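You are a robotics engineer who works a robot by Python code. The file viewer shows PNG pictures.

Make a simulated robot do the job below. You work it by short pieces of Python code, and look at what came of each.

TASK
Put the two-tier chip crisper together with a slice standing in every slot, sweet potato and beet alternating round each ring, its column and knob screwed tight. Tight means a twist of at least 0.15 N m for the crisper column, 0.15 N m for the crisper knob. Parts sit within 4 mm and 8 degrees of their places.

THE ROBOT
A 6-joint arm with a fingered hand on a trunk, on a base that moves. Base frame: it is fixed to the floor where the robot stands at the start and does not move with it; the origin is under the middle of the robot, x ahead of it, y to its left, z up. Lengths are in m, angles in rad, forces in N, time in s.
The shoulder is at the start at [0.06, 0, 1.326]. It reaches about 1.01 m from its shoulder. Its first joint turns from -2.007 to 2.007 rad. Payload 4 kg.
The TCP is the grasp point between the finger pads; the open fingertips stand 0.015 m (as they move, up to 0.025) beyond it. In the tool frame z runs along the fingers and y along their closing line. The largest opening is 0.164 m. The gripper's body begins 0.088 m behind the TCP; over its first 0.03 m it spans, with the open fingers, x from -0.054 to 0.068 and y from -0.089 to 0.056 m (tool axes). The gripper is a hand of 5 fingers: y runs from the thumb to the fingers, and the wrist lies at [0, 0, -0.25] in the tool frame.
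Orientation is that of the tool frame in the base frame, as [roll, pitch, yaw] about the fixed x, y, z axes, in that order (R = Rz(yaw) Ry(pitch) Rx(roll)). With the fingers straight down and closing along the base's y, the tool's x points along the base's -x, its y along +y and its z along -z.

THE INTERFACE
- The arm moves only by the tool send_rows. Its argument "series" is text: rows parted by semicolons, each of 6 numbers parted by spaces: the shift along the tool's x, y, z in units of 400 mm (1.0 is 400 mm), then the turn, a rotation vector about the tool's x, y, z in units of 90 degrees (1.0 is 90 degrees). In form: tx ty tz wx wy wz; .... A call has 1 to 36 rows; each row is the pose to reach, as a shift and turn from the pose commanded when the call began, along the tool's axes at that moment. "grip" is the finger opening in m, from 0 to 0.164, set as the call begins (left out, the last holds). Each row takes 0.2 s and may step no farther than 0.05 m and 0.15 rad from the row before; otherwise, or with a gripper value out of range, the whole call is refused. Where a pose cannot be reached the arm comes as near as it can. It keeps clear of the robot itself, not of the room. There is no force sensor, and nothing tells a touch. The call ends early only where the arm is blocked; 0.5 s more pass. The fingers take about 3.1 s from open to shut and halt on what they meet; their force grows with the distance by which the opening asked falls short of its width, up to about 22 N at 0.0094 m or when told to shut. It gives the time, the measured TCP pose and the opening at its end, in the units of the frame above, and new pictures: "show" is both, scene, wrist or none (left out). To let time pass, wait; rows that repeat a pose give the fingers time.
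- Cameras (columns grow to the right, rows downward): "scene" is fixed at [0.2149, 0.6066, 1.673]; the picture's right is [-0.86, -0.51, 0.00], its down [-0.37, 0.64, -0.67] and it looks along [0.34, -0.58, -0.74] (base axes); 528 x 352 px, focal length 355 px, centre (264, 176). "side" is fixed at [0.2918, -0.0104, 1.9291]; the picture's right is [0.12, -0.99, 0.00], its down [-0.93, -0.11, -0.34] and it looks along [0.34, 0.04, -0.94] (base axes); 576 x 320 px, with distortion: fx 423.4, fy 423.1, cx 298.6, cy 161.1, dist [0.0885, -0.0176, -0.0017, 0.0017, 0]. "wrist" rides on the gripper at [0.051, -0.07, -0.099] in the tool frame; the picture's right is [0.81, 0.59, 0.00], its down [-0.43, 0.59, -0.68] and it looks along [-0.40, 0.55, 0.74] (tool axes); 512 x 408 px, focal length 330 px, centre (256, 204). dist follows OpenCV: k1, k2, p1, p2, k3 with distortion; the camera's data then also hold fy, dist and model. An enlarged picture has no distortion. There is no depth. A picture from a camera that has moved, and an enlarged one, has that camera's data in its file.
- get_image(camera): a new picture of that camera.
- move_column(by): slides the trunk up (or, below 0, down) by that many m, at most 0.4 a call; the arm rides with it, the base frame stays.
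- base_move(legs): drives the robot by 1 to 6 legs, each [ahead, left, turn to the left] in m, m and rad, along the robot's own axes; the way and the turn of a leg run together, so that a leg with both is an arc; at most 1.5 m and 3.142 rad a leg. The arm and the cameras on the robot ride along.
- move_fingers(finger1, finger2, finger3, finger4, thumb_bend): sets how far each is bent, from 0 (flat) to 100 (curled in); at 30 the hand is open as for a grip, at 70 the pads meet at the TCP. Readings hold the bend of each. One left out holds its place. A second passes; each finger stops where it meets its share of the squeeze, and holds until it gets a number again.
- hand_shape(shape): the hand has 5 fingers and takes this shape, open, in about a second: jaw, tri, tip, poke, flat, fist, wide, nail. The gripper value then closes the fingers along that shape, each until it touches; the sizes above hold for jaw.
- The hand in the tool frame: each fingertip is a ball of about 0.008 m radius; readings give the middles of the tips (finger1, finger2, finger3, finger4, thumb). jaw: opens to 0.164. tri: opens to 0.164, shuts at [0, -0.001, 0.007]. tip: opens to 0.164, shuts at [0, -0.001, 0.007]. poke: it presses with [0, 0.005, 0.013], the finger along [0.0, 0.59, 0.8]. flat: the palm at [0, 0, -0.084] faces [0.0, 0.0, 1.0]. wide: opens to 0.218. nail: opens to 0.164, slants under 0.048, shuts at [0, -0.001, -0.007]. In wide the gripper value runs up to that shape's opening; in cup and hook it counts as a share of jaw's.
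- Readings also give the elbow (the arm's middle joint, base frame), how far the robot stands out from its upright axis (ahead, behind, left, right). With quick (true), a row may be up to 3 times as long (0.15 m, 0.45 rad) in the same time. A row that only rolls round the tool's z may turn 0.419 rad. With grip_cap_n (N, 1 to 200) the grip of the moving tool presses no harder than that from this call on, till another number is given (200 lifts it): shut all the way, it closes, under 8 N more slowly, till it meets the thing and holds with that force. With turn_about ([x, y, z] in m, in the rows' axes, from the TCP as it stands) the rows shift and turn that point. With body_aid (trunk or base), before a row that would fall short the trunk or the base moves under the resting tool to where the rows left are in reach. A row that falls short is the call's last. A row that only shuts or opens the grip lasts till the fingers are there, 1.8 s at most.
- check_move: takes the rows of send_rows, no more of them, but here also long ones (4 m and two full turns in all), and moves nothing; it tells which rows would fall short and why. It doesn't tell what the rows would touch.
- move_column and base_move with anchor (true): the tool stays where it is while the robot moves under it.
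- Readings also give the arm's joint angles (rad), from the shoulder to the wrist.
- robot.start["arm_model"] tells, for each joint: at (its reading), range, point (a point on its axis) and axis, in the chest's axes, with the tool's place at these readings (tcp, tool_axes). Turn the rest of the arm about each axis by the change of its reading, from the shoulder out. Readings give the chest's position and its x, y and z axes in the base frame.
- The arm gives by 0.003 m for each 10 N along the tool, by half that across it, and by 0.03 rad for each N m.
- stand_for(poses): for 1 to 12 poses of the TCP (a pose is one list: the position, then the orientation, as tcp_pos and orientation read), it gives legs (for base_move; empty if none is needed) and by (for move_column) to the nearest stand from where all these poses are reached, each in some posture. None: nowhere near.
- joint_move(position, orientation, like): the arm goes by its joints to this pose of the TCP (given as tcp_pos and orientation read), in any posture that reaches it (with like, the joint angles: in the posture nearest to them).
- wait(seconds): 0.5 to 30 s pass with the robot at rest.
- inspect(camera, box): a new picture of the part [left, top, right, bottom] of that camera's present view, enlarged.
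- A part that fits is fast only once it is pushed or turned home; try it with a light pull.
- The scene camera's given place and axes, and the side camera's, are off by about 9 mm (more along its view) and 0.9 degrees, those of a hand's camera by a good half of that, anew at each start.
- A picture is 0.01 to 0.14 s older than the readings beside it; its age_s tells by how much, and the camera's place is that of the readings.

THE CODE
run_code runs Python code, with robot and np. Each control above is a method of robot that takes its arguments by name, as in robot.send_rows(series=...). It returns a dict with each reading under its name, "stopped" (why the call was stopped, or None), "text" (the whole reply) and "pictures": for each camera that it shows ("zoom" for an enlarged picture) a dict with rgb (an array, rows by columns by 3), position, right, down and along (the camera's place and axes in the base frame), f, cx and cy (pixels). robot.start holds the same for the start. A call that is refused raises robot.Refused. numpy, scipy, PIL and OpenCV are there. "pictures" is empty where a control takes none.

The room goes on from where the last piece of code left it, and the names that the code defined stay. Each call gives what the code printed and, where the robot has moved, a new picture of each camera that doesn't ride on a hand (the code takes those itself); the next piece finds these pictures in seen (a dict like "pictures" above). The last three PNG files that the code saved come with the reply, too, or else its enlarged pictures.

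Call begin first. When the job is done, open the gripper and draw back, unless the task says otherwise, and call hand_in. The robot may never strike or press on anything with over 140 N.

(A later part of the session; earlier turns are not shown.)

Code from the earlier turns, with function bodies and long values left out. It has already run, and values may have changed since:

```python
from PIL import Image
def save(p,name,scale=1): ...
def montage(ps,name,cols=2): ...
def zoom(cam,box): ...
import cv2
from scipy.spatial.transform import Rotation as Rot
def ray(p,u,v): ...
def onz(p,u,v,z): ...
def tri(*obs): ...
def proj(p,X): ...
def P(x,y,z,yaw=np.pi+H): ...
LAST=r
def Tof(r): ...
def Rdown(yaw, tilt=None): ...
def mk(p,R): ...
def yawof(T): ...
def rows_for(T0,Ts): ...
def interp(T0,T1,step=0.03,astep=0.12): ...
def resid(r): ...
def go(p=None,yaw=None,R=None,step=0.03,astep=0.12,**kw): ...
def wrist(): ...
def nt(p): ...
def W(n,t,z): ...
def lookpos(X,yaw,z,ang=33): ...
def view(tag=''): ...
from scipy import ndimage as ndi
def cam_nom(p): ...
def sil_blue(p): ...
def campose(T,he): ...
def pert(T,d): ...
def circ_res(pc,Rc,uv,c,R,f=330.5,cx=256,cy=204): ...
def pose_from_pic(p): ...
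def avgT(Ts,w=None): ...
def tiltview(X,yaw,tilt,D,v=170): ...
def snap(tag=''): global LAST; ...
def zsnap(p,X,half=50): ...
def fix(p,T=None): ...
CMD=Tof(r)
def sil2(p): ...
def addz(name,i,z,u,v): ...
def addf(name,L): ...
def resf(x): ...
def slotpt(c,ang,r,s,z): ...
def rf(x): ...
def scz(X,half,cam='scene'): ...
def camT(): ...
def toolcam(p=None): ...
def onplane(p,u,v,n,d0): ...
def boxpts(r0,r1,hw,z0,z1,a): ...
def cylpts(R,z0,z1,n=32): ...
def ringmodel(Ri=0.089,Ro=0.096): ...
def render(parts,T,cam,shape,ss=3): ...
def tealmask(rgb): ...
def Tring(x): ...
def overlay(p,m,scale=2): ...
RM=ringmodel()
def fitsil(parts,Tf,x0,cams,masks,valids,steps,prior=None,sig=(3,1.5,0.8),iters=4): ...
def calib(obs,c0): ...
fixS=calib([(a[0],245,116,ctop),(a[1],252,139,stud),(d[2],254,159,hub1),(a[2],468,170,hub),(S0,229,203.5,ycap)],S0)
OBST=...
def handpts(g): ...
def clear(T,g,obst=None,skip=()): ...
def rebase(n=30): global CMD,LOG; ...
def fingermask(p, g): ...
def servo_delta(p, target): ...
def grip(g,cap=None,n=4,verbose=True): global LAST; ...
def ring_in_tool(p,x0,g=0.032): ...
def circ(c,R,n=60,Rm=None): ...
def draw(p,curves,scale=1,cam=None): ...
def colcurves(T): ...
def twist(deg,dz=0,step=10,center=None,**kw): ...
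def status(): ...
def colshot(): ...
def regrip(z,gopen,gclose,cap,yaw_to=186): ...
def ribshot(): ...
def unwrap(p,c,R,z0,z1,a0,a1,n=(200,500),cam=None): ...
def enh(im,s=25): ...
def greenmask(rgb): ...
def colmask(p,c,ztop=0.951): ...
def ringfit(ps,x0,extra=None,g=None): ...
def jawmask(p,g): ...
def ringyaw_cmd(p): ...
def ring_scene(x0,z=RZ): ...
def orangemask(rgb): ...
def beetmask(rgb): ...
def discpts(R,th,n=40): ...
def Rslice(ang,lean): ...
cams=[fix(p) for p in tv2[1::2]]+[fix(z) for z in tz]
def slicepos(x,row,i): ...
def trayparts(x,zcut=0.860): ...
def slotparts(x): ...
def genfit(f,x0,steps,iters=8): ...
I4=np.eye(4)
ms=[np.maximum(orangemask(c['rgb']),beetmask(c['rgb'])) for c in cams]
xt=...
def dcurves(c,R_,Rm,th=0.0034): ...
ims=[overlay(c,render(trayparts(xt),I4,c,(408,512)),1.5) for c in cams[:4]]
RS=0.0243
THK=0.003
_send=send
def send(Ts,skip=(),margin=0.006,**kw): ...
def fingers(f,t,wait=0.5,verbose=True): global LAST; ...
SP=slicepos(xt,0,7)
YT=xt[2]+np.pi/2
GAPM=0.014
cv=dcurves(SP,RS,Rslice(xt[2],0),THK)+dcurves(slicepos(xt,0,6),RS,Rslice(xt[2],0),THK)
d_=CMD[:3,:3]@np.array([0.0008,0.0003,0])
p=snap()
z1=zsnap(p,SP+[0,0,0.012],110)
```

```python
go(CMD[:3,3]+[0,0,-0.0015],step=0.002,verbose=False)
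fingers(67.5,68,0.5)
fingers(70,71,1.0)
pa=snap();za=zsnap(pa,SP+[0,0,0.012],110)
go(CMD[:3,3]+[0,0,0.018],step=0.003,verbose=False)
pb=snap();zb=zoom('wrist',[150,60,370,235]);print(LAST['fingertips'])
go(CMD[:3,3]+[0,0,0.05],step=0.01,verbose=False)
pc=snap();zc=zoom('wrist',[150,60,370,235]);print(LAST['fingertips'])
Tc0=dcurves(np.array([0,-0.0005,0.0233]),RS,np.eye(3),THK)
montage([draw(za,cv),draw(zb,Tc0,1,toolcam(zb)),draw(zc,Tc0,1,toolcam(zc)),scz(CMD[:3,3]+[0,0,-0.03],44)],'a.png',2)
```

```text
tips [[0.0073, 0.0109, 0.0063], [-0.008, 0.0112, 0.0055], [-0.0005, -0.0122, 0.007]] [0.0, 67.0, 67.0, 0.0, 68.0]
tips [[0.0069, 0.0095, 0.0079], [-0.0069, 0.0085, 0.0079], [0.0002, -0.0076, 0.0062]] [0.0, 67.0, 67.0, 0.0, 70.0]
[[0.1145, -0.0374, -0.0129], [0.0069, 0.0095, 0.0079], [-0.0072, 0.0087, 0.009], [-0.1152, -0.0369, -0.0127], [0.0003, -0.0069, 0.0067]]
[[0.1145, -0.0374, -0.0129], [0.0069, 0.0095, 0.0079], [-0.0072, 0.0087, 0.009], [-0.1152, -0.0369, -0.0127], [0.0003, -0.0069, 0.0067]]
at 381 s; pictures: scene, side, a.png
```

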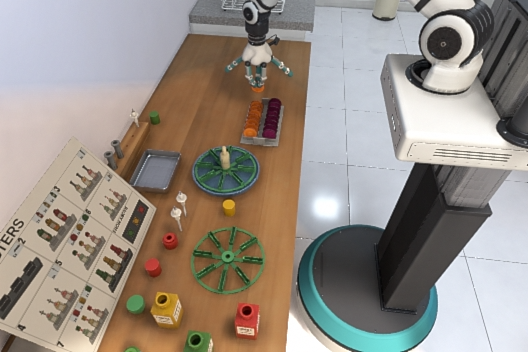

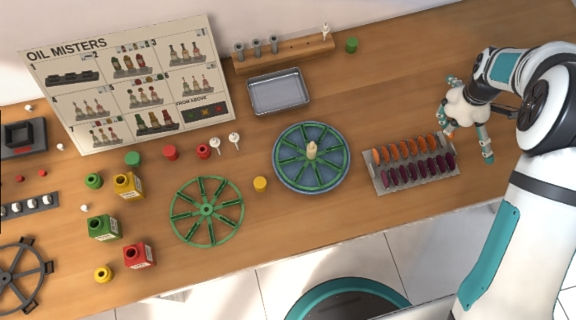

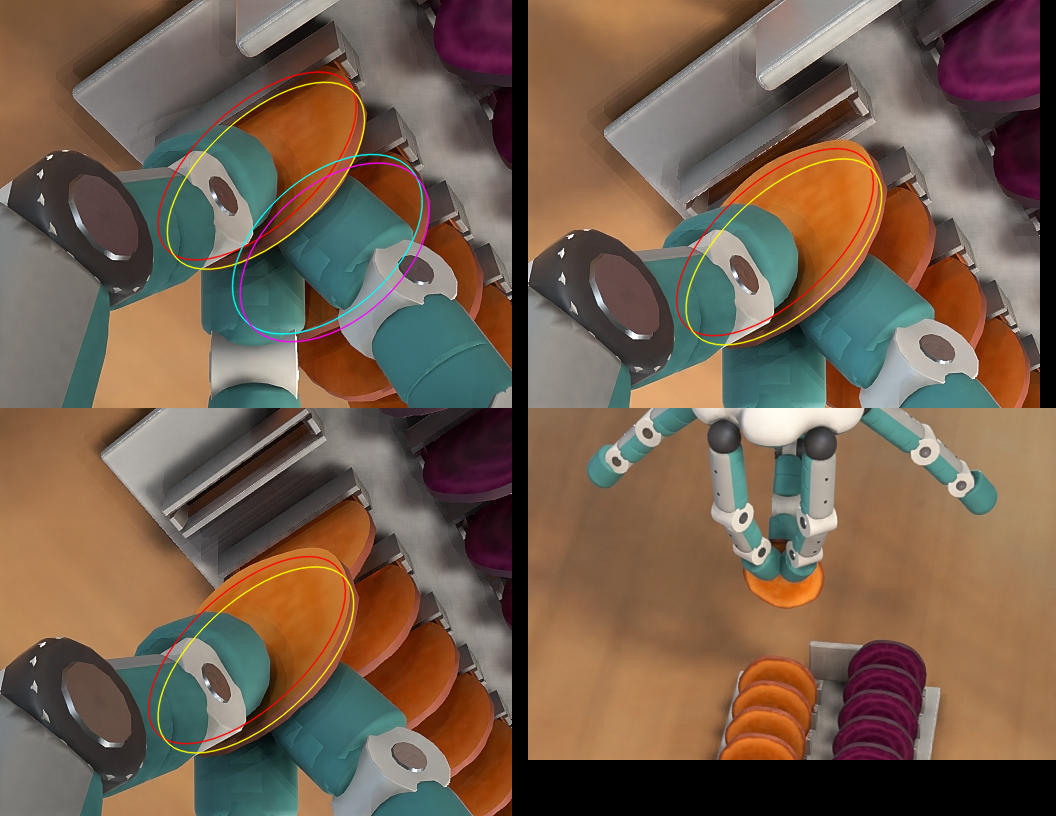

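```python
INSP=np.array([0.505,0.07,0.96]);YI=np.radians(38)
go([CMD[0,3],CMD[1,3],0.98],verbose=False)
go([0.56,-0.14,0.98],np.radians(70),verbose=False)
go(INSP,YI)
def Tslice(x): # in tool: centre, lean (about x), yaw (about z)
    return mk(x[:3],Rot.from_euler('z',x[4]).as_matrix()@Rot.from_euler('x',x[3]).as_matrix())
def thumbmask(p,tip):
    c=toolcam(p);m=np.zeros(p['rgb'].shape[:2],np.uint8);tip=np.array(tip)
    K=[tip,tip+[0,-0.0125,-0.016],tip+[0,-0.036,-0.046],np.array([0,-0.047,-0.09])];RR=[0.0095,0.0115,0.0125,0.013]
    for i in range(3):
        for s in np.linspace(0,1,10):
            X=K[i]*(1-s)+K[i+1]*s;dz=(X-c['position'])@c['along']
            u,v=proj(c,X)[0];cv2.circle(m,(int(u),int(v)),int(c['f']*(RR[i]*(1-s)+RR[i+1]*s+0.0008)/dz),1,-1)
    return m==0
def inspect_slice(kind,x0=None,show='a.png'):
    p=snap();zw=zoom('wrist',[165,85,345,228]);cw=toolcam(zw);tips=LAST['fingertips']
    zs_=scz(p['T'][:3,3]+[0,0,-0.018],22);cs=fixS(zs_)
    mf=orangemask if kind==0 else beetmask
    mw=cv2.morphologyEx(mf(zw['rgb']),cv2.MORPH_CLOSE,np.ones((5,5)));msn=cv2.morphologyEx(mf(zs_['rgb']),cv2.MORPH_CLOSE,np.ones((5,5)))
    vw=thumbmask(zw,tips[4]).astype(np.float32)
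    hm=np.zeros(msn.shape,np.uint8)
    for X in handpts(0.004)[:-2]:
        Xw=p['T'][:3,:3]@X[:3]+p['T'][:3,3];u,v=proj(cs,Xw)[0];cv2.circle(hm,(int(u),int(v)),int(cs['f']*(X[3]+0.0015)/((Xw-cs['position'])@cs['along'])),1,-1)
    vs_=((hm==0)&~ndi.binary_dilation(tealmask(zs_['rgb']),iterations=3)).astype(np.float32)
    D=[discpts(RS,THK)]
    x=np.array([0,0.0,0.0235,0.0,0,0,0]) if x0 is None else np.r_[x0[:5],0,0]
    ym=(tips[4][1]+(tips[1][1]+tips[2][1])/2)/2
    def cs2(x): q=dict(cs);q['cx']=cs['cx']+x[5];q['cy']=cs['cy']+x[6];return q
    for sg in (8,4,1.5):
        def f(x):
            T=Tslice(x)
            return np.concatenate([cv2.GaussianBlur((render(D,T,cw,mw.shape,2)-mw)*vw,(0,0),sg).ravel()*0.6,cv2.GaussianBlur((render(D,p['T']@T,cs2(x),msn.shape,2)-msn)*vs_,(0,0),sg).ravel(),x[5:]/3.0])
        x=genfit(f,x,[3e-4,3e-4,4e-4,0.012,0.012,1,1],6)
    T=Tslice(x);cv_=dcurves(T[:3,3],RS,T[:3,:3],THK)
    Tw=p['T']@T
    ims=[draw(zw,cv_,1,cw),draw(zs_,dcurves(Tw[:3,3],RS,Tw[:3,:3],THK),1,cs2(x))]
    pin=(T[:3,3]-T[:3,2]*0.016)
    print('slice c mm',np.round(x[:3]*1e3,1),'lean %.1f yaw %.1f deg'%(np.degrees(x[3]),np.degrees(x[4])),'off',np.round(x[5:],1),'pinch y %.1f vs %.1f'%(pin[1]*1e3,ym*1e3),'err %.0f'%np.sum(f(x)**2))
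    return x[:5],ims,[np.repeat((255*(0.7*m+0.3)*v).astype(np.uint8)[...,None],3,2) for m,v in ((mw,vw),(msn,vs_))]
XS,ims,mm=inspect_slice(0)
montage(ims+mm,'a.png',2)
```

```text
at [0.5067 0.0708 0.9611] yaw 38.0 res mm [1.7 0.8 1.1] mrad [-3.5 -2.  -1. ] gap 0.1055 q [-0.398, 0.644, 0.0, 2.19, -0.002, 0.305, 0.154]
slice c mm [-0.   1.2 27.3] lean 5.5 yaw 0.5 deg off [12.2 -6.7] pinch y 2.8 vs 1.1 err 701
at 388 s; pictures: scene, side, a.png
```

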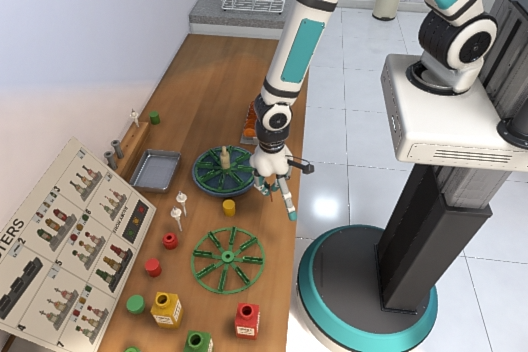

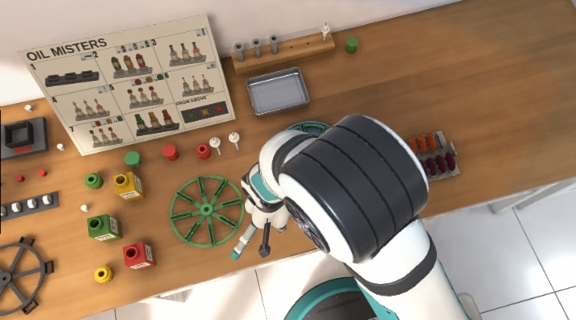

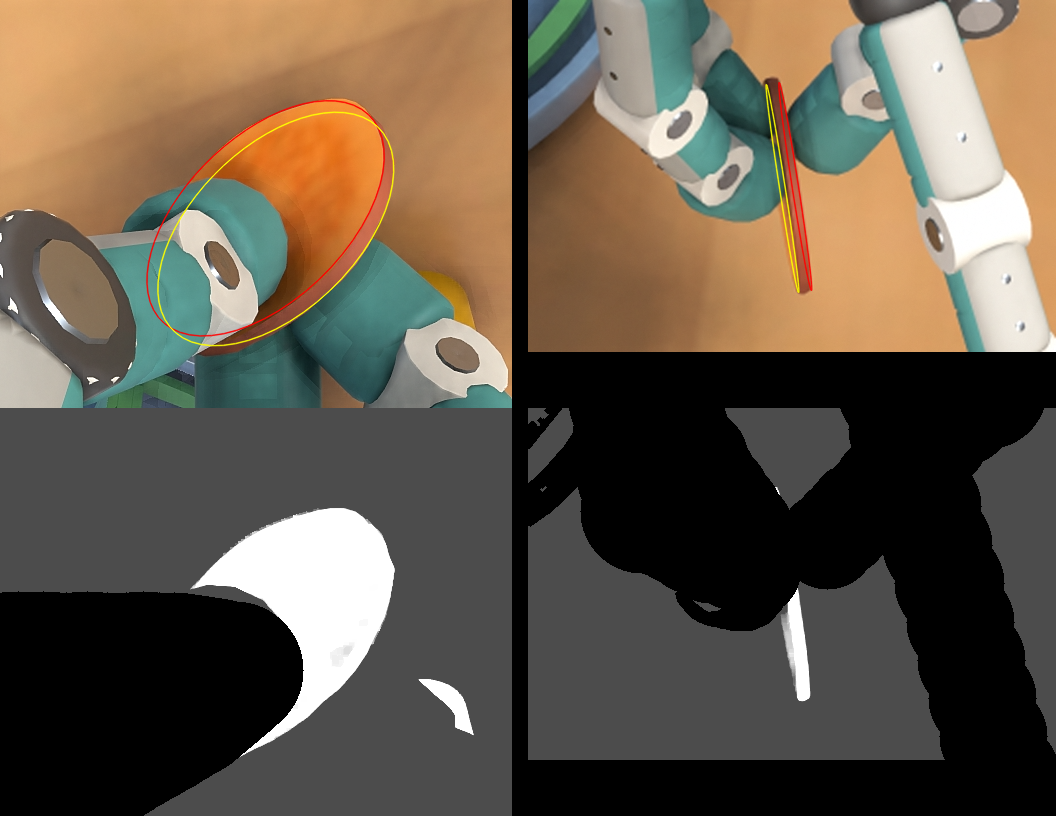

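```python
def thumbvalid(p,tip):
    v=thumbmask(p,tip);c=toolcam(p)
    a_,b_=proj(c,np.array([[-0.03,0.0005,0.0],[0.03,0.0005,0.0]]));U,V=np.meshgrid(np.arange(v.shape[1]),np.arange(v.shape[0]))
    side=((b_[0]-a_[0])*(V-a_[1])-(b_[1]-a_[1])*(U-a_[0]))<0
    near=ndi.distance_transform_edt(v)<c['f']*0.0035/0.125
    t=ndi.binary_dilation(ndi.binary_opening(tealmask(p['rgb']),iterations=1),iterations=3)
    return v&~(t&side&near)
def inspect_slice(kind,zc=0.0238,x0=None):
    p=snap();zw=zoom('wrist',[165,85,345,228]);cw=toolcam(zw);tips=LAST['fingertips']
    zs_=scz(p['T'][:3,3]+[0,0,-0.018],22);cs=fixS(zs_)
    mf=orangemask if kind==0 else beetmask
    mw=cv2.morphologyEx(mf(zw['rgb']),cv2.MORPH_CLOSE,np.ones((5,5)));msn=cv2.morphologyEx(mf(zs_['rgb']),cv2.MORPH_CLOSE,np.ones((5,5)))
    T0=Tslice([0,0,zc,0.05,0])
    vw=(thumbvalid(zw,tips[4])&(render([discpts(RS+0.006,0.016)],T0,cw,mw.shape,1)>0.5)).astype(np.float32)
    vs_=(~ndi.binary_dilation(ndi.binary_opening(tealmask(zs_['rgb']),iterations=1),iterations=2)&(render([discpts(RS+0.006,0.02)],p['T']@T0,cs,msn.shape,1)>0.5)).astype(np.float32)
    D=[discpts(RS,THK)]
    x=np.array([0,0.0,zc,0.08,0,5,0]) if x0 is None else np.r_[x0[:5],5,0]
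    ym=(tips[4][1]+(tips[1][1]+tips[2][1])/2)/2
    def cs2(x): q=dict(cs);q['cx']=cs['cx']+x[5];q['cy']=cs['cy']+x[6];return q
    for sg in (8,4,1.5):
        def f(x):
            T=Tslice(x);pin=(T[:3,3]-T[:3,2]*(zc-0.0072))
            return np.concatenate([cv2.GaussianBlur((render(D,T,cw,mw.shape,2)-mw)*vw,(0,0),sg).ravel()*0.5,cv2.GaussianBlur((render(D,p['T']@T,cs2(x),msn.shape,2)-msn)*vs_,(0,0),sg).ravel(),x[5:]/3.0,[4*(x[2]-zc)/0.0008,4*(pin[1]-ym+0.0003)/0.001]])
        x=genfit(f,x,[3e-4,3e-4,4e-4,0.012,0.012,1,1],6)
    T=Tslice(x);cv_=dcurves(T[:3,3],RS,T[:3,:3],THK)
    Tw=p['T']@T
    ims=[draw(zw,cv_,1,cw),draw(zs_,dcurves(Tw[:3,3],RS,Tw[:3,:3],THK),1,cs2(x))]
    pin=(T[:3,3]-T[:3,2]*(zc-0.0072))
    print('slice c mm',np.round(x[:3]*1e3,1),'lean %.1f yaw %.1f deg'%(np.degrees(x[3]),np.degrees(x[4])),'off',np.round(x[5:],1),'pinch y %.1f vs %.1f'%(pin[1]*1e3,ym*1e3),'err %.0f'%np.sum(f(x)**2))
    return x[:5],ims,[np.repeat((255*(0.7*m+0.3)*v).astype(np.uint8)[...,None],3,2) for m,v in ((mw,vw),(msn,vs_))]
XS,ims,mm=inspect_slice(0)
montage(ims+mm,'a.png',2)
```

```text
slice c mm [ 0.5 -0.6 24.4] lean 5.5 yaw 0.8 deg off [ 3.8 -0.8] pinch y 1.0 vs 1.1 err 334
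at 388 s; pictures: scene, side, a.png
```

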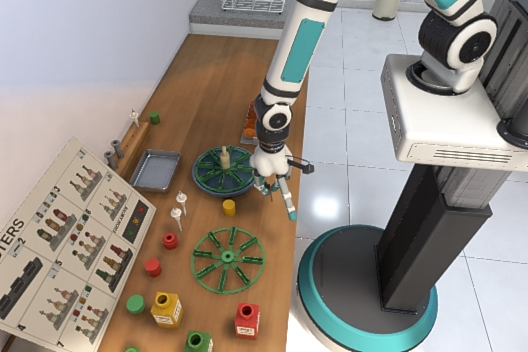

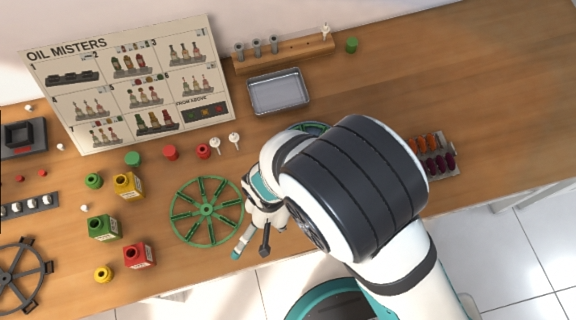

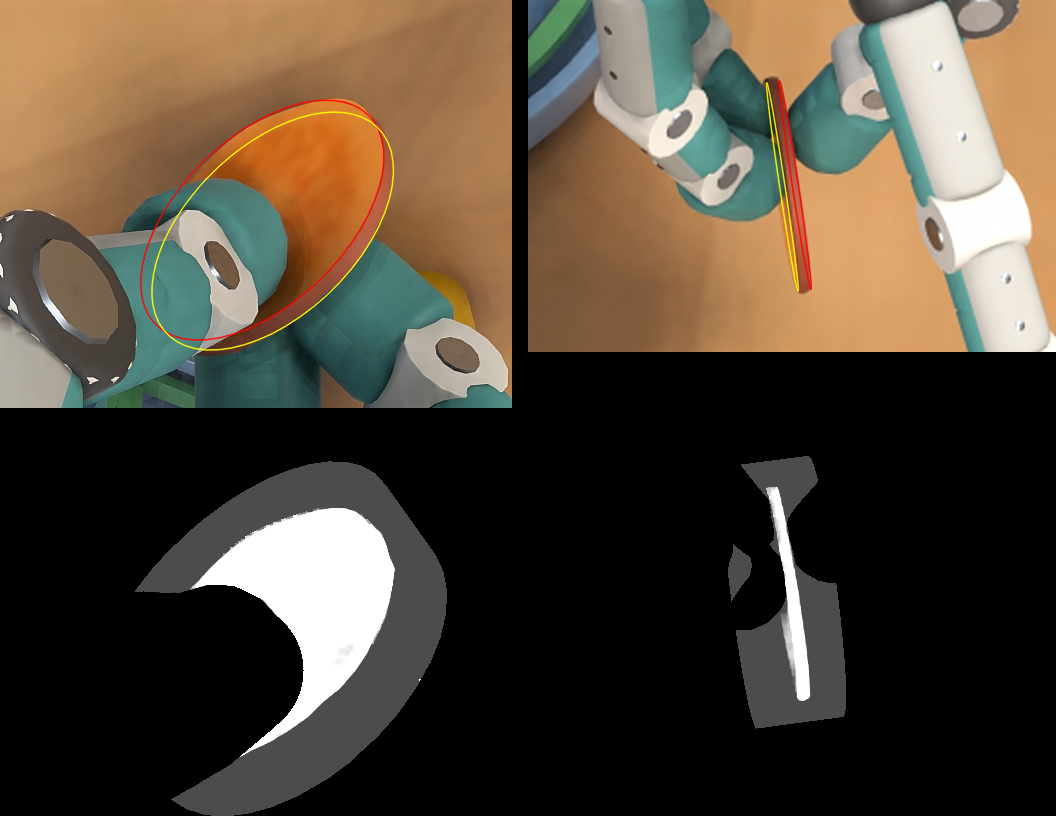

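```python
RING=dict(c=np.array([0.7061,0.0012,0.8588]),a=0.411)
def slot_frame(ring,k,sgn,dz=0):
    th=ring['a']+k*np.pi/4;r=np.array([np.cos(th),np.sin(th),0])
    x=sgn*r;z=np.array([0,0,-1.]);y=np.cross(z,x)
    return mk(ring['c']+0.0659*r+[0,0,0.0034+RS+dz],np.stack([x,y,z],1))
def place_pose(ring,k,sgn,tilt,xs,dz=0):
    # tilt>0 raises the inner spare finger
    S=slot_frame(ring,k,sgn,dz)
    return S@mk([0,0,0],Rot.from_euler('y',-sgn*tilt).as_matrix())@np.linalg.inv(Tslice(xs))
def disc_clear(T,g,discs):
    P=handpts(g);X=P[:,:3]@T[:3,:3].T+T[:3,3];best=(None,1)
    for nm,(c,n) in discs.items():
        d=X-c;h=d@n;rr=np.linalg.norm(d-np.outer(h,n),axis=1)
        m=np.min(np.hypot(np.maximum(rr-RS,0),np.maximum(np.abs(h)-THK/2,0))-P[:,3])
        if m<best[1]: best=(nm,round(float(m),4))
    return best
def ringdiscs(ring,ks,nm): return {nm+str(k):(slot_frame(ring,k,1)[:3,3],slot_frame(ring,k,1)[:3,1]) for k in ks}
TRAY={(r,i) for r in (0,1) for i in range(8)}-{(0,7)}
def traydiscs(): return {'t%d%d'%ri:(slicepos(xt,*ri),np.array([-np.sin(xt[2]),np.cos(xt[2]),0])) for ri in TRAY}
OBST['col']=(0.7057,0.001,0.006,0.952);OBST['colb']=(0.7057,0.001,0.0135,0.9215)
def armdir(p):
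    d=p[:2]-np.array([0.2305,-0.2235]);return np.arctan2(d[1],d[0])
def wrap(a): return (a+np.pi)%(2*np.pi)-np.pi
for k in range(8):
    for sgn in (1,-1):
        out=[]
        for tl in (0,5,9,13):
            T=place_pose(RING,k,sgn,np.radians(tl),XS)
            a_=disc_clear(T,0.014,ringdiscs(RING,[j for j in range(8) if j!=k],'L'));b_=disc_clear(T,0.014,traydiscs());c_=clear(T,0.014)
            out.append('%d: %s %.0f %s %.0f %s %.0f'%(tl,a_[0],a_[1]*1e3,b_[0],b_[1]*1e3,c_[0],c_[1]*1e3))
        print(k,sgn,'rel %.0f'%np.degrees(wrap(yawof(T)-armdir(T[:3,3]))),' | '.join(out))
```

```text
0 1 rel -90 0: L3 -1 t00 151 col 17 | 5: L3 7 t00 155 col 18 | 9: L3 14 t00 158 col 19 | 13: L1 18 t00 161 col 20
0 -1 rel 88 0: L5 -4 t00 115 col 18 | 5: L5 6 t00 118 col 20 | 9: L5 14 t00 120 col 21 | 13: L7 20 t00 122 col 22
1 1 rel -50 0: L4 -1 t00 148 pumpA 8 | 5: L4 7 t00 152 pumpA 8 | 9: L4 14 t00 156 pumpA 7 | 13: L2 18 t00 160 pumpA 7
1 -1 rel 128 0: L6 -4 t00 102 col 19 | 5: L6 6 t00 108 col 20 | 9: L6 14 t00 113 col 21 | 13: L0 20 t00 118 col 22
2 1 rel -7 0: L5 -1 t00 109 col 17 | 5: L5 7 t00 114 col 18 | 9: L5 14 t00 119 ycap 17 | 13: L3 18 t00 125 ycap 10
2 -1 rel 170 0: L7 -4 t00 134 pumpA 17 | 5: L7 6 t00 139 pumpA 17 | 9: L7 14 t00 143 pumpA 16 | 13: L1 20 t00 149 pumpA 16
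3 1 rel 39 0: L6 -1 t00 107 col 17 | 5: L6 7 t00 111 col 18 | 9: L6 14 t00 114 col 19 | 13: L4 18 t00 118 col 20
3 -1 rel -144 0: L0 -4 t00 165 col 19 | 5: L0 6 t00 169 col 20 | 9: L0 14 t00 173 col 21 | 13: L2 20 t00 177 col 22
4 1 rel 90 0: L7 -1 t00 109 col 17 | 5: L7 7 t00 109 col 18 | 9: L7 14 t10 106 col 19 | 13: L5 18 t10 103 col 20
4 -1 rel -93 0: L1 -4 t10 132 col 19 | 5: L1 6 t10 130 col 20 | 9: L1 14 t10 128 col 21 | 13: L3 20 t10 127 col 22
5 1 rel 141 0: L0 -1 t10 19 col 18 | 5: L0 7 t10 10 col 18 | 9: L0 14 t10 3 col 20 | 13: L6 18 t10 -2 col 20
5 -1 rel -41 0: L2 -4 t10 61 col 18 | 5: L2 6 t10 56 col 19 | 9: L2 14 t10 54 col 21 | 13: L4 20 t10 52 col 22
6 1 rel -172 0: L1 -1 t00 71 col 18 | 5: L1 7 t01 68 col 18 | 9: L1 14 t01 65 col 20 | 13: L7 18 t01 63 col 20
6 -1 rel 6 0: L3 -4 t01 17 col 18 | 5: L3 6 t01 8 col 19 | 9: L3 14 t01 1 col 20 | 13: L5 20 t01 -3 col 21
7 1 rel -130 0: L2 -1 t00 115 col 17 | 5: L2 7 t00 114 col 18 | 9: L2 14 t00 113 col 19 | 13: L0 18 t00 112 col 20
7 -1 rel 48 0: L4 -4 t00 95 col 18 | 5: L4 6 t00 94 col 19 | 9: L4 14 t00 93 col 20 | 13: L6 20 t00 92 col 22
at 388 s; pictures: none, as the robot has not moved
```

```python
PLACED={'L':{}, 'U':{}}
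RINGS={'L':RING}
def alldiscs(skip=None):
    d=traydiscs()
    for nm in PLACED:
        if nm in RINGS: d.update(ringdiscs(RINGS[nm],[k for k in PLACED[nm] if (nm,k)!=skip],nm))
    return d
def ringfit2(p,ring,extra_parts=None):
    c=fix(p);rgb=p['rgb'];T=p['T']
    v=fingermask(p,0.004)&~ndi.binary_dilation(ndi.binary_opening(tealmask(rgb),iterations=1),iterations=2)
    parts=[discpts(RS+0.0015,0.006)@np.stack([np.cross(n,[0,0,1.]),n,[0,0,1.]],1).T+cc for cc,n in alldiscs().values() if cc[2]>ring['c'][2]]
    if HELD is not None:
        Tw=T@Tslice(HELD);parts.append(discpts(RS+0.0015,0.006)@Tw[:3,:3].T+Tw[:3,3])
    parts+=CENTRE
    v&=render(parts,np.eye(4),c,rgb.shape[:2],1)<0.5
    if extra_parts is not None: v&=extra_parts(c)
    x,e=fitsil(RM,Tring,[*ring['c'],ring['a']],[c],[greenmask(rgb)],[v.astype(np.float32)],[0.0004,0.0004,0.0006,0.005],sig=(3,1.2))
    return dict(c=x[:3],a=x[3]),e,v
CENTRE=[cylpts(0.015,0.868,0.9225)+[0.7057,0.001,0],cylpts(0.008,0.92,0.954)+[0.7057,0.001,0]]
def slotcurves(ring,k):
    th=ring['a']+k*np.pi/4;z=ring['c'][2]+0.0171
    return [np.array([slotpt(ring['c'],th,r,s,z) for r,s in [(0.0399,-0.0051),(0.0918,-0.0051),(0.0918,0.0051),(0.0399,0.0051),(0.0399,-0.0051)]])]
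def goT(T,**kw): return go(T[:3,3],R=T[:3,:3],**kw)
def yawpath(T,**kw):
    # go to T, turning the wrist the way that stays inside the roll joint's range
    r0=wrap(yawof(CMD)-armdir(CMD[:3,3]));r1=wrap(yawof(T)-armdir(T[:3,3]))
    dy=(r1+armdir(T[:3,3]))-(r0+armdir(CMD[:3,3]))
    n=int(max(1,np.ceil(abs(dy)/0.125),np.ceil(np.linalg.norm(T[:3,3]-CMD[:3,3])/0.028)))
    Rend=Rot.from_euler('z',-dy).as_matrix()@T[:3,:3];rv=Rot.from_matrix(Rend@CMD[:3,:3].T).as_rotvec();n=max(n,int(np.ceil(np.linalg.norm(rv)/0.06)))
    Ts=[mk(CMD[:3,3]+(T[:3,3]-CMD[:3,3])*k/n,Rot.from_euler('z',dy*k/n).as_matrix()@Rot.from_rotvec(rv*k/n).as_matrix()@CMD[:3,:3]) for k in range(1,n+1)]
    return send(Ts,**kw)
def rel_err(p,ringm,k,sgn,xs):
    S=slot_frame(ringm,k,sgn);E=np.linalg.inv(S)@p['T']@Tslice(xs)
    n=E[:3,1];lean=np.arcsin(n[2]);yw=np.arctan2(-n[0],n[1])
    dn=np.array([0,0,1.])-n*n[2];bot=E[:3,3]+RS*dn/np.linalg.norm(dn)
    return E[:3,3],bot,lean,yw
def hover(rn,k,sgn,tilt,xs,zsafe=1.02):
    ring=RINGS[rn];T=place_pose(ring,k,sgn,np.radians(tilt),xs,0.019)
    T0=place_pose(ring,k,sgn,np.radians(tilt),xs,0)
    dc=disc_clear(T0,0.014,alldiscs());print('clear',dc,clear(T0,0.014));assert dc[1]>0.004
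    go([CMD[0,3],CMD[1,3],zsafe],verbose=False)
    U=T.copy();U[2,3]=zsafe;yawpath(U,verbose=False)
    U[2,3]=T[2,3]+0.015;goT(U,step=0.02,verbose=False);goT(T,step=0.005,verbose=False)
def measure(rn,k,sgn,xs,lab=''):
    p=snap();ringm,e,v=ringfit2(p,RINGS[rn],EXTRA.get(rn));c,bot,lean,yw=rel_err(p,ringm,k,sgn,xs)
    print(lab,'ring',ringm['c'],'%.4f'%ringm['a'],'e %.0f'%e,'| slice along %.1f up %.1f, bottom across %.1f, lean %.1f yaw %.1f'%(c[0]*1e3,-c[2]*1e3,bot[1]*1e3,np.degrees(lean),np.degrees(yw)))
    z=zoom('wrist',[150,45,370,220]);z['T']=p['T'];Tw=p['T']@Tslice(xs)
    im=draw(z,dcurves(Tw[:3,3],RS,Tw[:3,:3],THK)+slotcurves(ringm,k))
    return p,ringm,c,bot,lean,yw,im
EXTRA={}
HELD=XS
hover('L',6,-1,0,XS)
p,ringm,c_,bot,lean,yw,im=measure('L',6,-1,XS)
S=slot_frame(RING,6,-1)
montage([im,overlay(p,render(RM,Tring([*ringm['c'],ringm['a']]),fix(p),(408,512)),1),scz(S[:3,3]+[0,0,0.01],30),scz(S[:3,3]+[0,0,0.01],40,'side')],'a.png',2)
```

```text
clear ('t01', 0.0168) ('col', 0.0182)
 ring [0.7068 0.0001 0.8593] 0.4127 e 362 | slice along 0.9 up 18.7, bottom across 1.0, lean -0.1 yaw 0.0
at 395 s; pictures: scene, side, a.png
```

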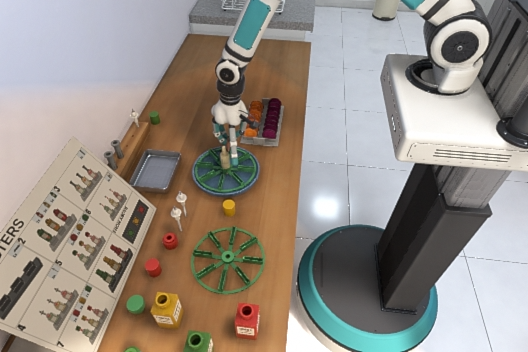

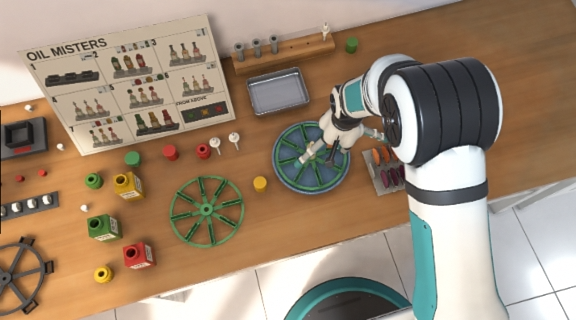

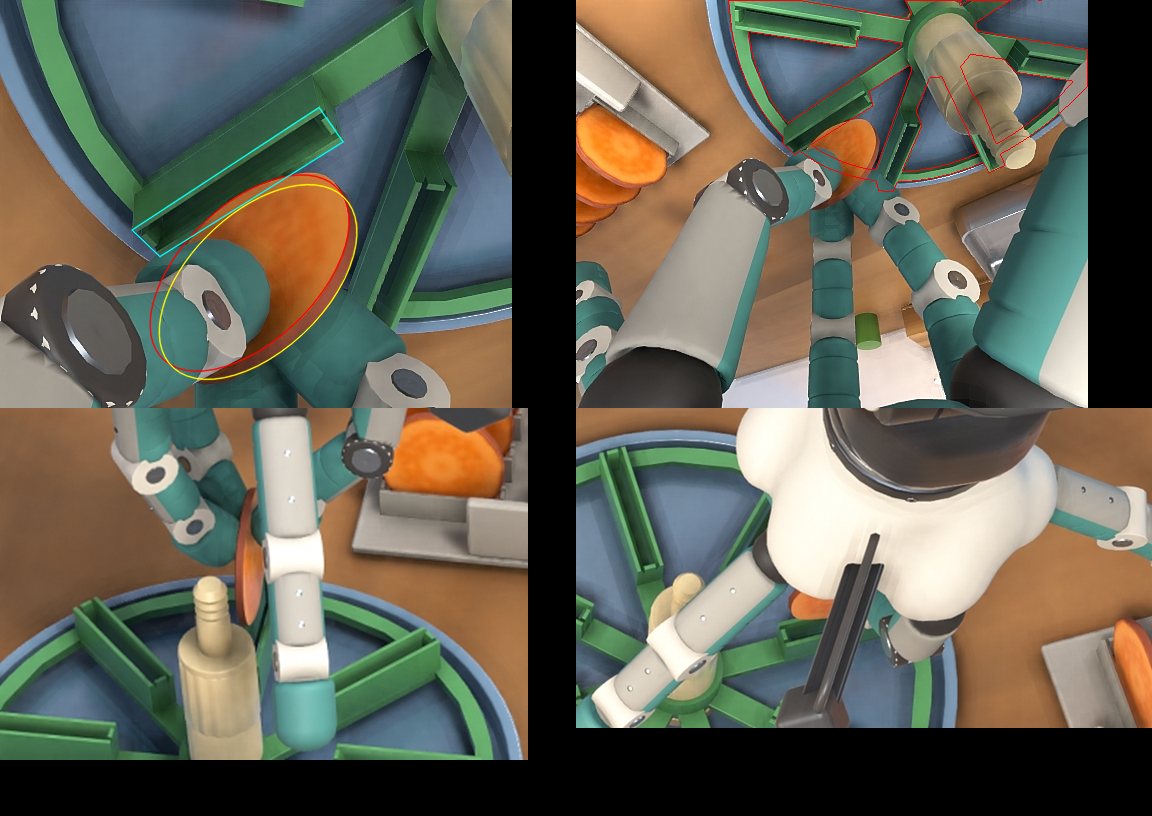

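```python
def corr(ringm,k,sgn,c,bot,dz,gain=1.0,step=0.0025):
    S=slot_frame(ringm,k,sgn);d=-gain*(S[:3,0]*c[0]+S[:3,1]*bot[1])
    go(CMD[:3,3]+d+[0,0,dz],step=step,verbose=False)
corr(ringm,6,-1,c_,bot,-0.003)
p,ringm,c_,bot,lean,yw,im1=measure('L',6,-1,XS)
corr(ringm,6,-1,c_,bot,0,0.7);go(CMD[:3,3]+[0,0,-0.008],step=0.002,verbose=False)
p,ringm,c_,bot,lean,yw,im2=measure('L',6,-1,XS)
montage([im1,im2],'a.png',2)
```

```text
ring [ 0.7066 -0.0001  0.8589] 0.4138 e 405 | slice along -0.0 up 16.5, bottom across -0.2, lean -0.1 yaw 0.1
 ring [ 0.7063 -0.0001  0.8592] 0.4112 e 425 | slice along -0.4 up 8.4, bottom across -0.1, lean -0.1 yaw -0.0
at 398 s; pictures: scene, side, a.png
```

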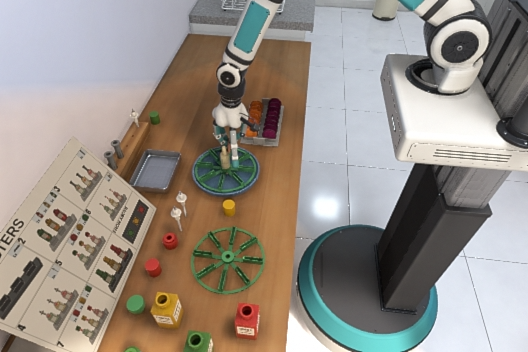

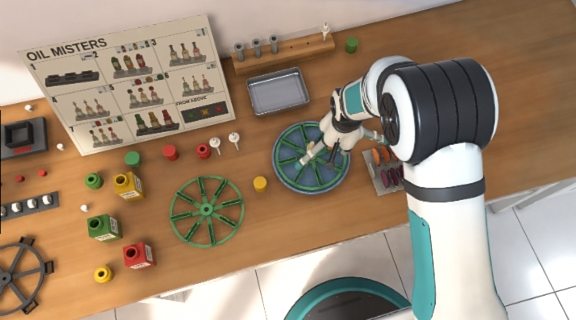

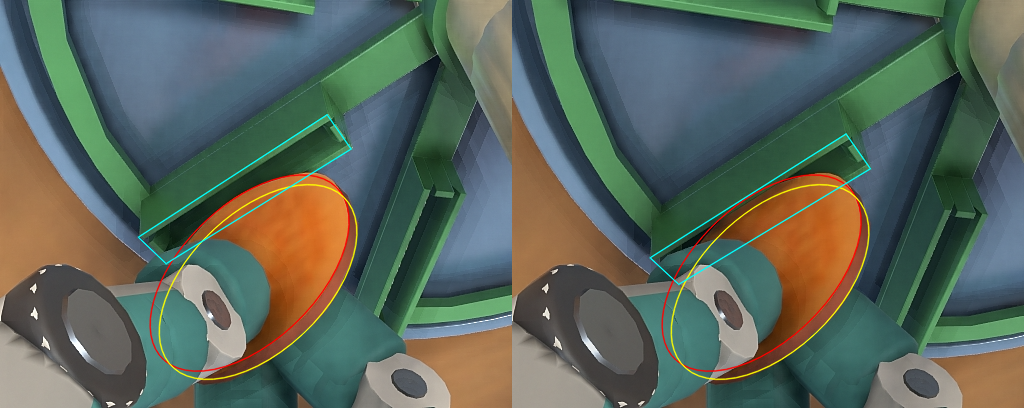

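```python
ims=[]
for dz in [0.005,0.002,0.0015,0.0012]:
    go(CMD[:3,3]+[0,0,-dz],step=0.0015,verbose=False)
    p,ringm,c_,bot,lean,yw,im=measure('L',6,-1,XS,'cmd %.4f'%CMD[2,3]);ims.append(im);print([LAST['fingertips'][i] for i in (1,2,4)])
montage(ims,'a.png',2)
```

```text
cmd 0.9138 ring [0.7063 0.0001 0.8597] 0.4130 e 419 | slice along -0.1 up 3.0, bottom across -0.1, lean -0.1 yaw 0.1
[[0.0085, 0.009, 0.0074], [-0.0068, 0.0091, 0.0079], [0.0001, -0.0071, 0.006]]
cmd 0.9118 ring [0.7063 0.0003 0.86  ] 0.4126 e 422 | slice along -0.3 up 0.7, bottom across 0.2, lean -0.1 yaw 0.0
[[0.0085, 0.009, 0.0074], [-0.0068, 0.0091, 0.0079], [0.0001, -0.0071, 0.006]]
cmd 0.9103 ring [0.7067 0.001  0.8597] 0.4126 e 444 | slice along -1.0 up -0.8, bottom across 0.4, lean -0.1 yaw -0.0
[[0.0085, 0.009, 0.0074], [-0.0068, 0.0091, 0.0079], [0.0001, -0.0071, 0.006]]
cmd 0.9091 ring [0.7055 0.0004 0.8591] 0.4127 e 431 | slice along -0.6 up -1.4, bottom across 0.2, lean -0.1 yaw -0.0
[[0.0085, 0.009, 0.0074], [-0.0068, 0.0091, 0.0079], [0.0001, -0.0071, 0.006]]
at 402 s; pictures: scene, side, a.png
```

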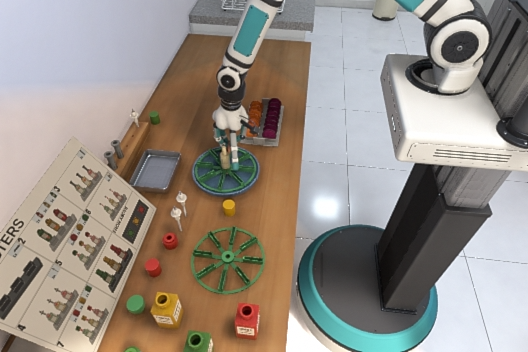

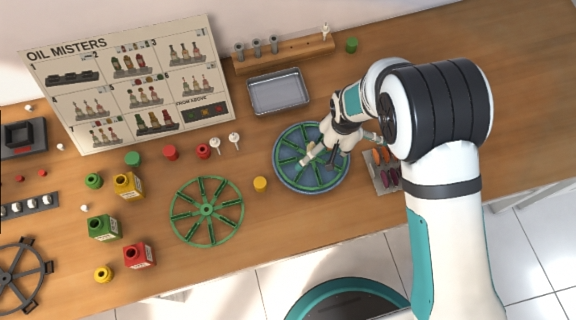

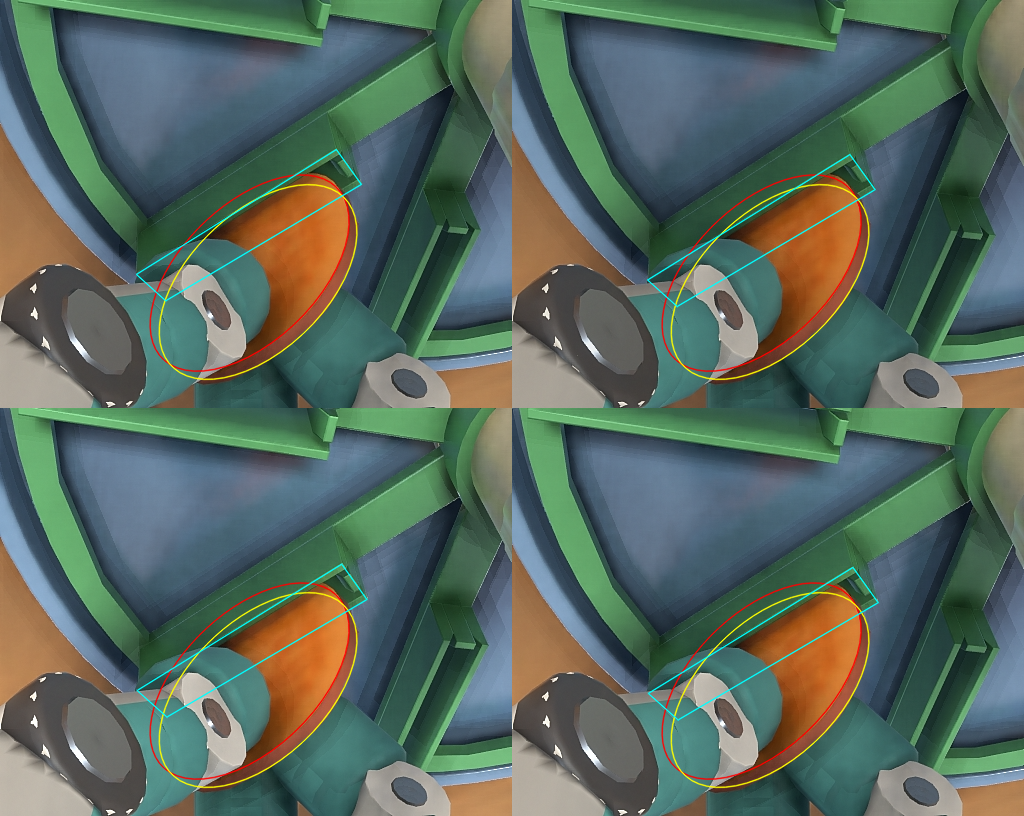

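```python
go(CMD[:3,3]+[0,0,-0.0015],step=0.0015,verbose=False)
p,ringm,c_,bot,lean,yw,im1=measure('L',6,-1,XS,'cmd %.4f'%CMD[2,3]);print([LAST['fingertips'][i] for i in (1,2,4)])
fingers(66,65.5,0.5)
p,ringm,c_,bot,lean,yw,im2=measure('L',6,-1,XS,'open')
go(CMD[:3,3]+[0,0,0.025],step=0.005,verbose=False)
HELD=None;PLACED['L'][6]=0
def seated_img(rn,k,ringm=None):
    p=snap();ringm,e,v=ringfit2(p,RINGS[rn],EXTRA.get(rn));S=slot_frame(ringm,k,1)
    z=zsnap(p,S[:3,3],90);return draw(z,dcurves(S[:3,3],RS,S[:3,:3],THK)+slotcurves(ringm,k)),p,z,ringm
im3,p,z,ringm=seated_img('L',6)
montage([im1,im2,im3,scz(S[:3,3]+[0,0,0.01],30)],'a.png',2)
```

```text
cmd 0.9076 ring [0.706  0.0005 0.8593] 0.4125 e 452 | slice along -1.1 up -3.1, bottom across 0.3, lean -0.1 yaw -0.0
[[0.0085, 0.009, 0.0074], [-0.0068, 0.0091, 0.0079], [0.0001, -0.0071, 0.006]]
tips [[0.0095, 0.0145, 0.0072], [-0.0098, 0.0142, 0.0077], [0.0002, -0.0173, 0.0064]] [0.0, 65.0, 65.0, 0.0, 65.0]
open ring [0.706  0.0006 0.8593] 0.4132 e 466 | slice along -1.1 up -3.2, bottom across 0.2, lean -0.1 yaw 0.0
at 408 s; pictures: scene, side, a.png
```

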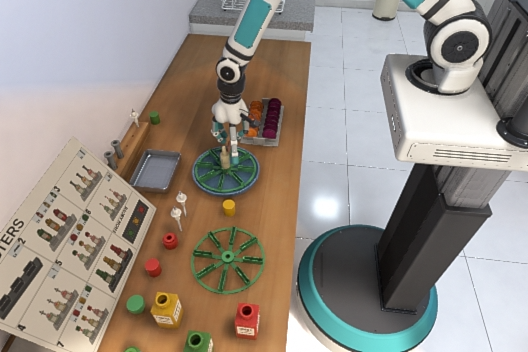

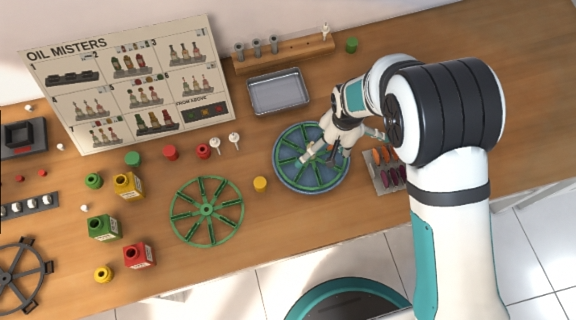

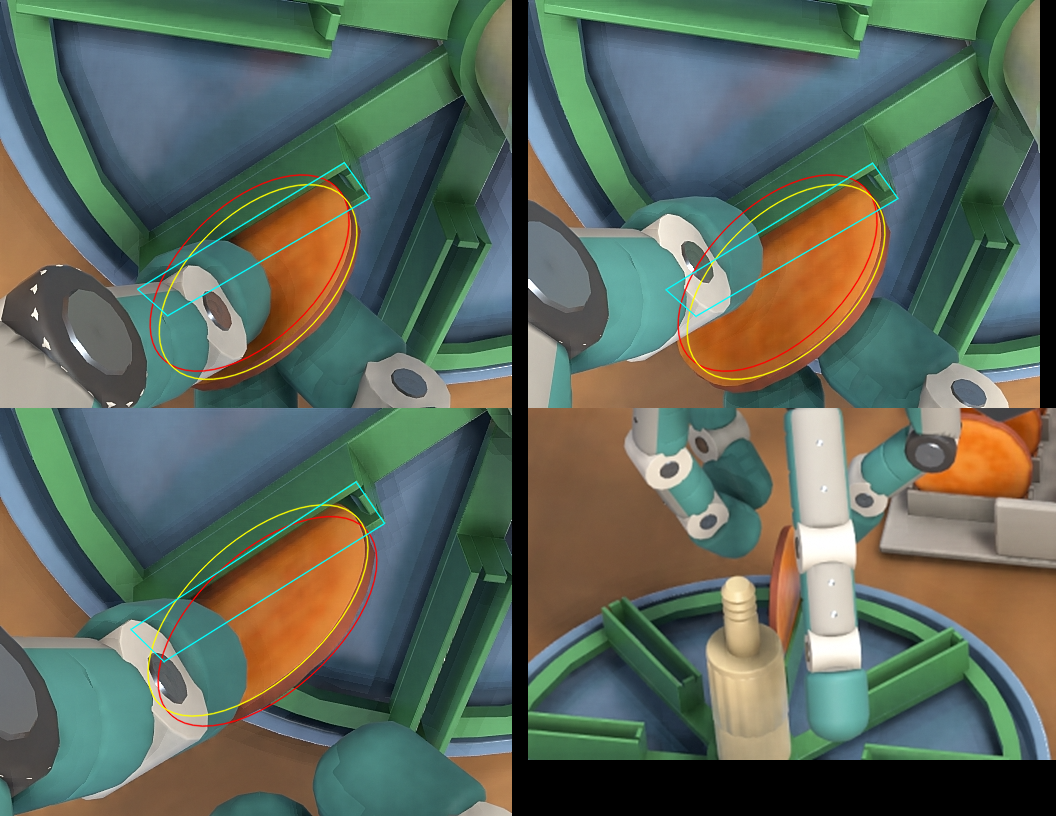

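```python
def trayfit(p,x):
    c=fix(p);rgb=p['rgb'];m=cv2.morphologyEx(np.maximum(orangemask(rgb),beetmask(rgb)),cv2.MORPH_CLOSE,np.ones((3,3)))
    def parts(zcut):
        P=[]
        for ri in TRAY:
            X=discpts(RS,THK)@Rslice(x[2],0).T+slicepos(x,*ri);X[:,2]=np.maximum(X[:,2],zcut);P.append(X)
        return P
    PP=parts(0.857)
    sl=render(slotparts(x),I4,c,(408,512),1)>0.5;up=render(parts(0.864),I4,c,(408,512),1)>0.5
    v=~(sl&~up)&fingermask(p,0.016)&~ndi.binary_dilation(ndi.binary_opening(tealmask(rgb),iterations=1),iterations=2)&ndi.binary_dilation(up,iterations=14)
    d,e=fitsil(PP,lambda d:mk(d,np.eye(3)),[0,0,0],[c],[m],[v.astype(np.float32)],[3e-4,3e-4,4e-4],prior=[0.001,0.001,0.00015],sig=(3,1.2))
    return d,e
ZC=0.0232
def pick(row,i):
    global HELD
    SP=slicepos(xt,row,i)
    go([CMD[0,3],CMD[1,3],max(CMD[2,3],ZSAFE)],verbose=False)
    yawpath(mk([SP[0],SP[1],ZSAFE],Rdown(YT)),verbose=False)
    fingers(67.5,65,0.5,False)
    go([SP[0],SP[1],0.93],step=0.025,verbose=False);go([SP[0],SP[1],0.908],step=0.007,verbose=False)
    p=snap();d,e=trayfit(p,xt);err=SP+d+[0,0,ZC]-p['T'][:3,3]
    print('pick',row,i,'tray off',np.round(d*1e3,1),'move',np.round(err*1e3,1),'e %.0f'%e,[LAST['fingertips'][j] for j in (1,2,4)])
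    assert np.abs(d).max()<0.004 and np.abs(err[:2]).max()<0.005 and LAST['fingertips'][1][1]<0.0135
    dz=0.5*err[2]+0.5*(SP[2]+ZC-0.908)
    go(CMD[:3,3]+[err[0],err[1],-0.002],step=0.003,verbose=False);go(CMD[:3,3]+[0,0,dz+0.002],step=0.003,verbose=False)
    p=snap();d,e=trayfit(p,xt);st=(np.linalg.inv(p['T'])@np.r_[SP+d,1])[:3];print('  in tool',np.round(st*1e3,1),'tray off',np.round(d*1e3,1))
    z=zoom('wrist',[150,60,370,235]);z['T']=p['T'];im=draw(z,dcurves(SP+d,RS,Rslice(xt[2],0),THK))
    if abs(st[1])>0.0012 or abs(st[2]-ZC)>0.0012:
        dd=CMD[:3,:3]@np.array([0,st[1],st[2]-ZC]);go(CMD[:3,3]+dd,verbose=False);st=st-np.array([0,st[1],st[2]-ZC])
    fingers(67.5,68,0.5,False);fingers(70,71,1.0,False)
    go(CMD[:3,3]+[0,0,0.018],step=0.003,verbose=False)
    TRAY.discard((row,i))
    go([CMD[0,3],CMD[1,3],0.98],step=0.015,verbose=False)
    yawpath(mk([0.55,-0.12,0.98],Rdown(np.radians(70))),verbose=False)
    go(INSP,YI,verbose=False)
    xs,ims,mm=inspect_slice(row,st[2]+0.0006);HELD=xs
    assert abs(xs[3])<0.25 and abs(xs[4])<0.12 and abs(xs[0])<0.004 and abs(xs[2]-0.024)<0.004
    return xs,[im]+ims
def place(rn,k,sgn,tilt,kind):
    global HELD
    xs=HELD;hover(rn,k,sgn,tilt,xs,ZSAFE)
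    p,ringm,c,bot,lean,yw,im0=measure(rn,k,sgn,xs,' hover');assert abs(c[0])<0.005 and abs(bot[1])<0.005 and abs(lean)<0.03 and abs(yw)<0.03
    corr(ringm,k,sgn,c,bot,-(-c[2]-0.0165))
    for it in range(3):
        p,ringm,c,bot,lean,yw,im1=measure(rn,k,sgn,xs,' near ')
        if abs(bot[1])<0.0007 and abs(c[0])<0.001: break
        corr(ringm,k,sgn,c,bot,0,0.9)
    assert abs(bot[1])<0.0012
    corr(ringm,k,sgn,c,bot,-0.001,0.5);go(CMD[:3,3]+[0,0,-(-c[2]-0.001-0.007)],step=0.002,verbose=False)
    p,ringm,c,bot,lean,yw,im2=measure(rn,k,sgn,xs,' in   ')
    sh=slipcheck(p,xs,kind);print('  shift in hand',sh)
    if sh>0.22: montage([im0,im1,im2],'a.png',3);raise RuntimeError('slice moved in hand')
    corr(ringm,k,sgn,c,bot,-0.001,0.5);go(CMD[:3,3]+[0,0,-(-c[2]-0.001+0.0025)],step=0.0018,verbose=False)
    p,ringm,c,bot,lean,yw,im3=measure(rn,k,sgn,xs,' down ')
    fingers(66,65.5,0.5,False);HELD=None;PLACED[rn][k]=kind
    go(CMD[:3,3]+[0,0,0.025],step=0.005,verbose=False)
    im4,p,z,ringm=seated_img(rn,k)
    return [im2,im3,im4]
def slipcheck(p,xs,kind):
    c=toolcam(p);m=(orangemask if kind==0 else beetmask)(p['rgb']);T=Tslice(xs)
    P=discpts(RS-0.0012,THK);P[:,2]=np.minimum(P[:,2],0.004)
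    mod=render([P],T,c,m.shape,1)>0.5;v=thumbvalid(p,LAST['fingertips'][4])
    return round(1-float(m[mod&v].mean()),3)
ZSAFE=1.01
xs,ims=pick(1,7)
montage(ims,'a.png',3)
```

```text
pick 1 7 tray off [ 0.   0.1 -0.1] move [ -0.1  -1.2 -14.2] e 31 [[0.0083, 0.0118, 0.0062], [-0.0084, 0.0116, 0.0073], [0.0002, -0.0173, 0.0064]]
  in tool [ 0.3  1.2 23. ] tray off [ 0.2  0.  -0.2]
slice c mm [-0.2 -2.5 22.9] lean 8.6 yaw -0.8 deg off [-4.7 -0.3] pinch y -0.0 vs 0.7 err 394
at 432 s; pictures: scene, side, a.png
```

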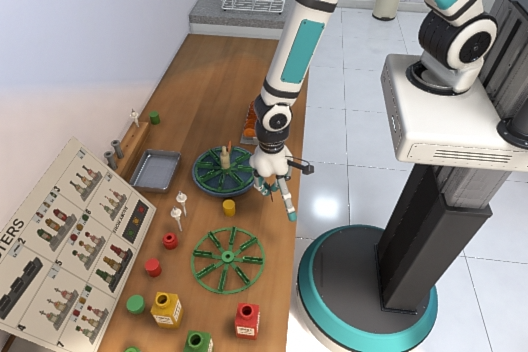

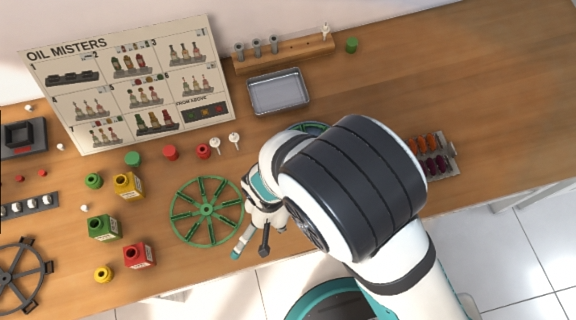

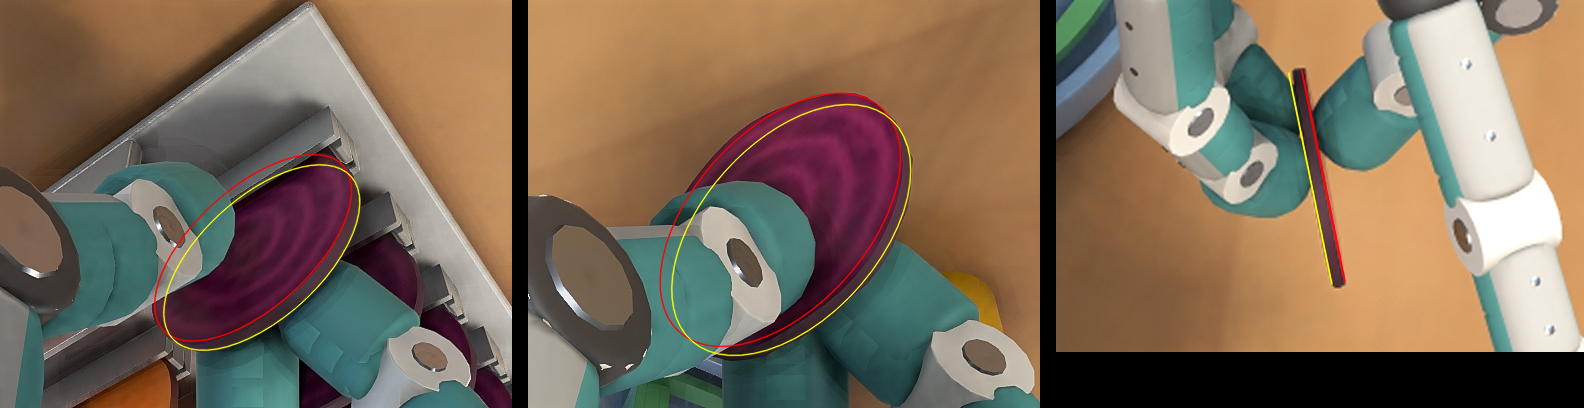

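```python
ims=place('L',5,-1,2,1)
montage(ims,'a.png',3)
```

```text
clear ('L6', 0.0152) ('col', 0.018)
 hover ring [0.7051 0.0012 0.859 ] 0.4138 e 17 | slice along 1.1 up 18.3, bottom across 1.4, lean 0.0 yaw 0.0
 near  ring [0.705  0.001  0.8592] 0.4116 e 17 | slice along -0.3 up 17.2, bottom across -0.7, lean 0.0 yaw -0.1
 near  ring [0.705  0.001  0.8593] 0.4126 e 17 | slice along -0.5 up 17.4, bottom across -0.4, lean 0.0 yaw -0.0
 in    ring [0.7051 0.0007 0.8588] 0.4095 e 14 | slice along -0.1 up 6.9, bottom across 0.6, lean -0.0 yaw -0.2
  shift in hand 0.001
 down  ring [0.7057 0.0012 0.8593] 0.4104 e 21 | slice along 0.0 up -2.2, bottom across -0.3, lean -0.0 yaw -0.1
at 449 s; pictures: scene, side, a.png
```

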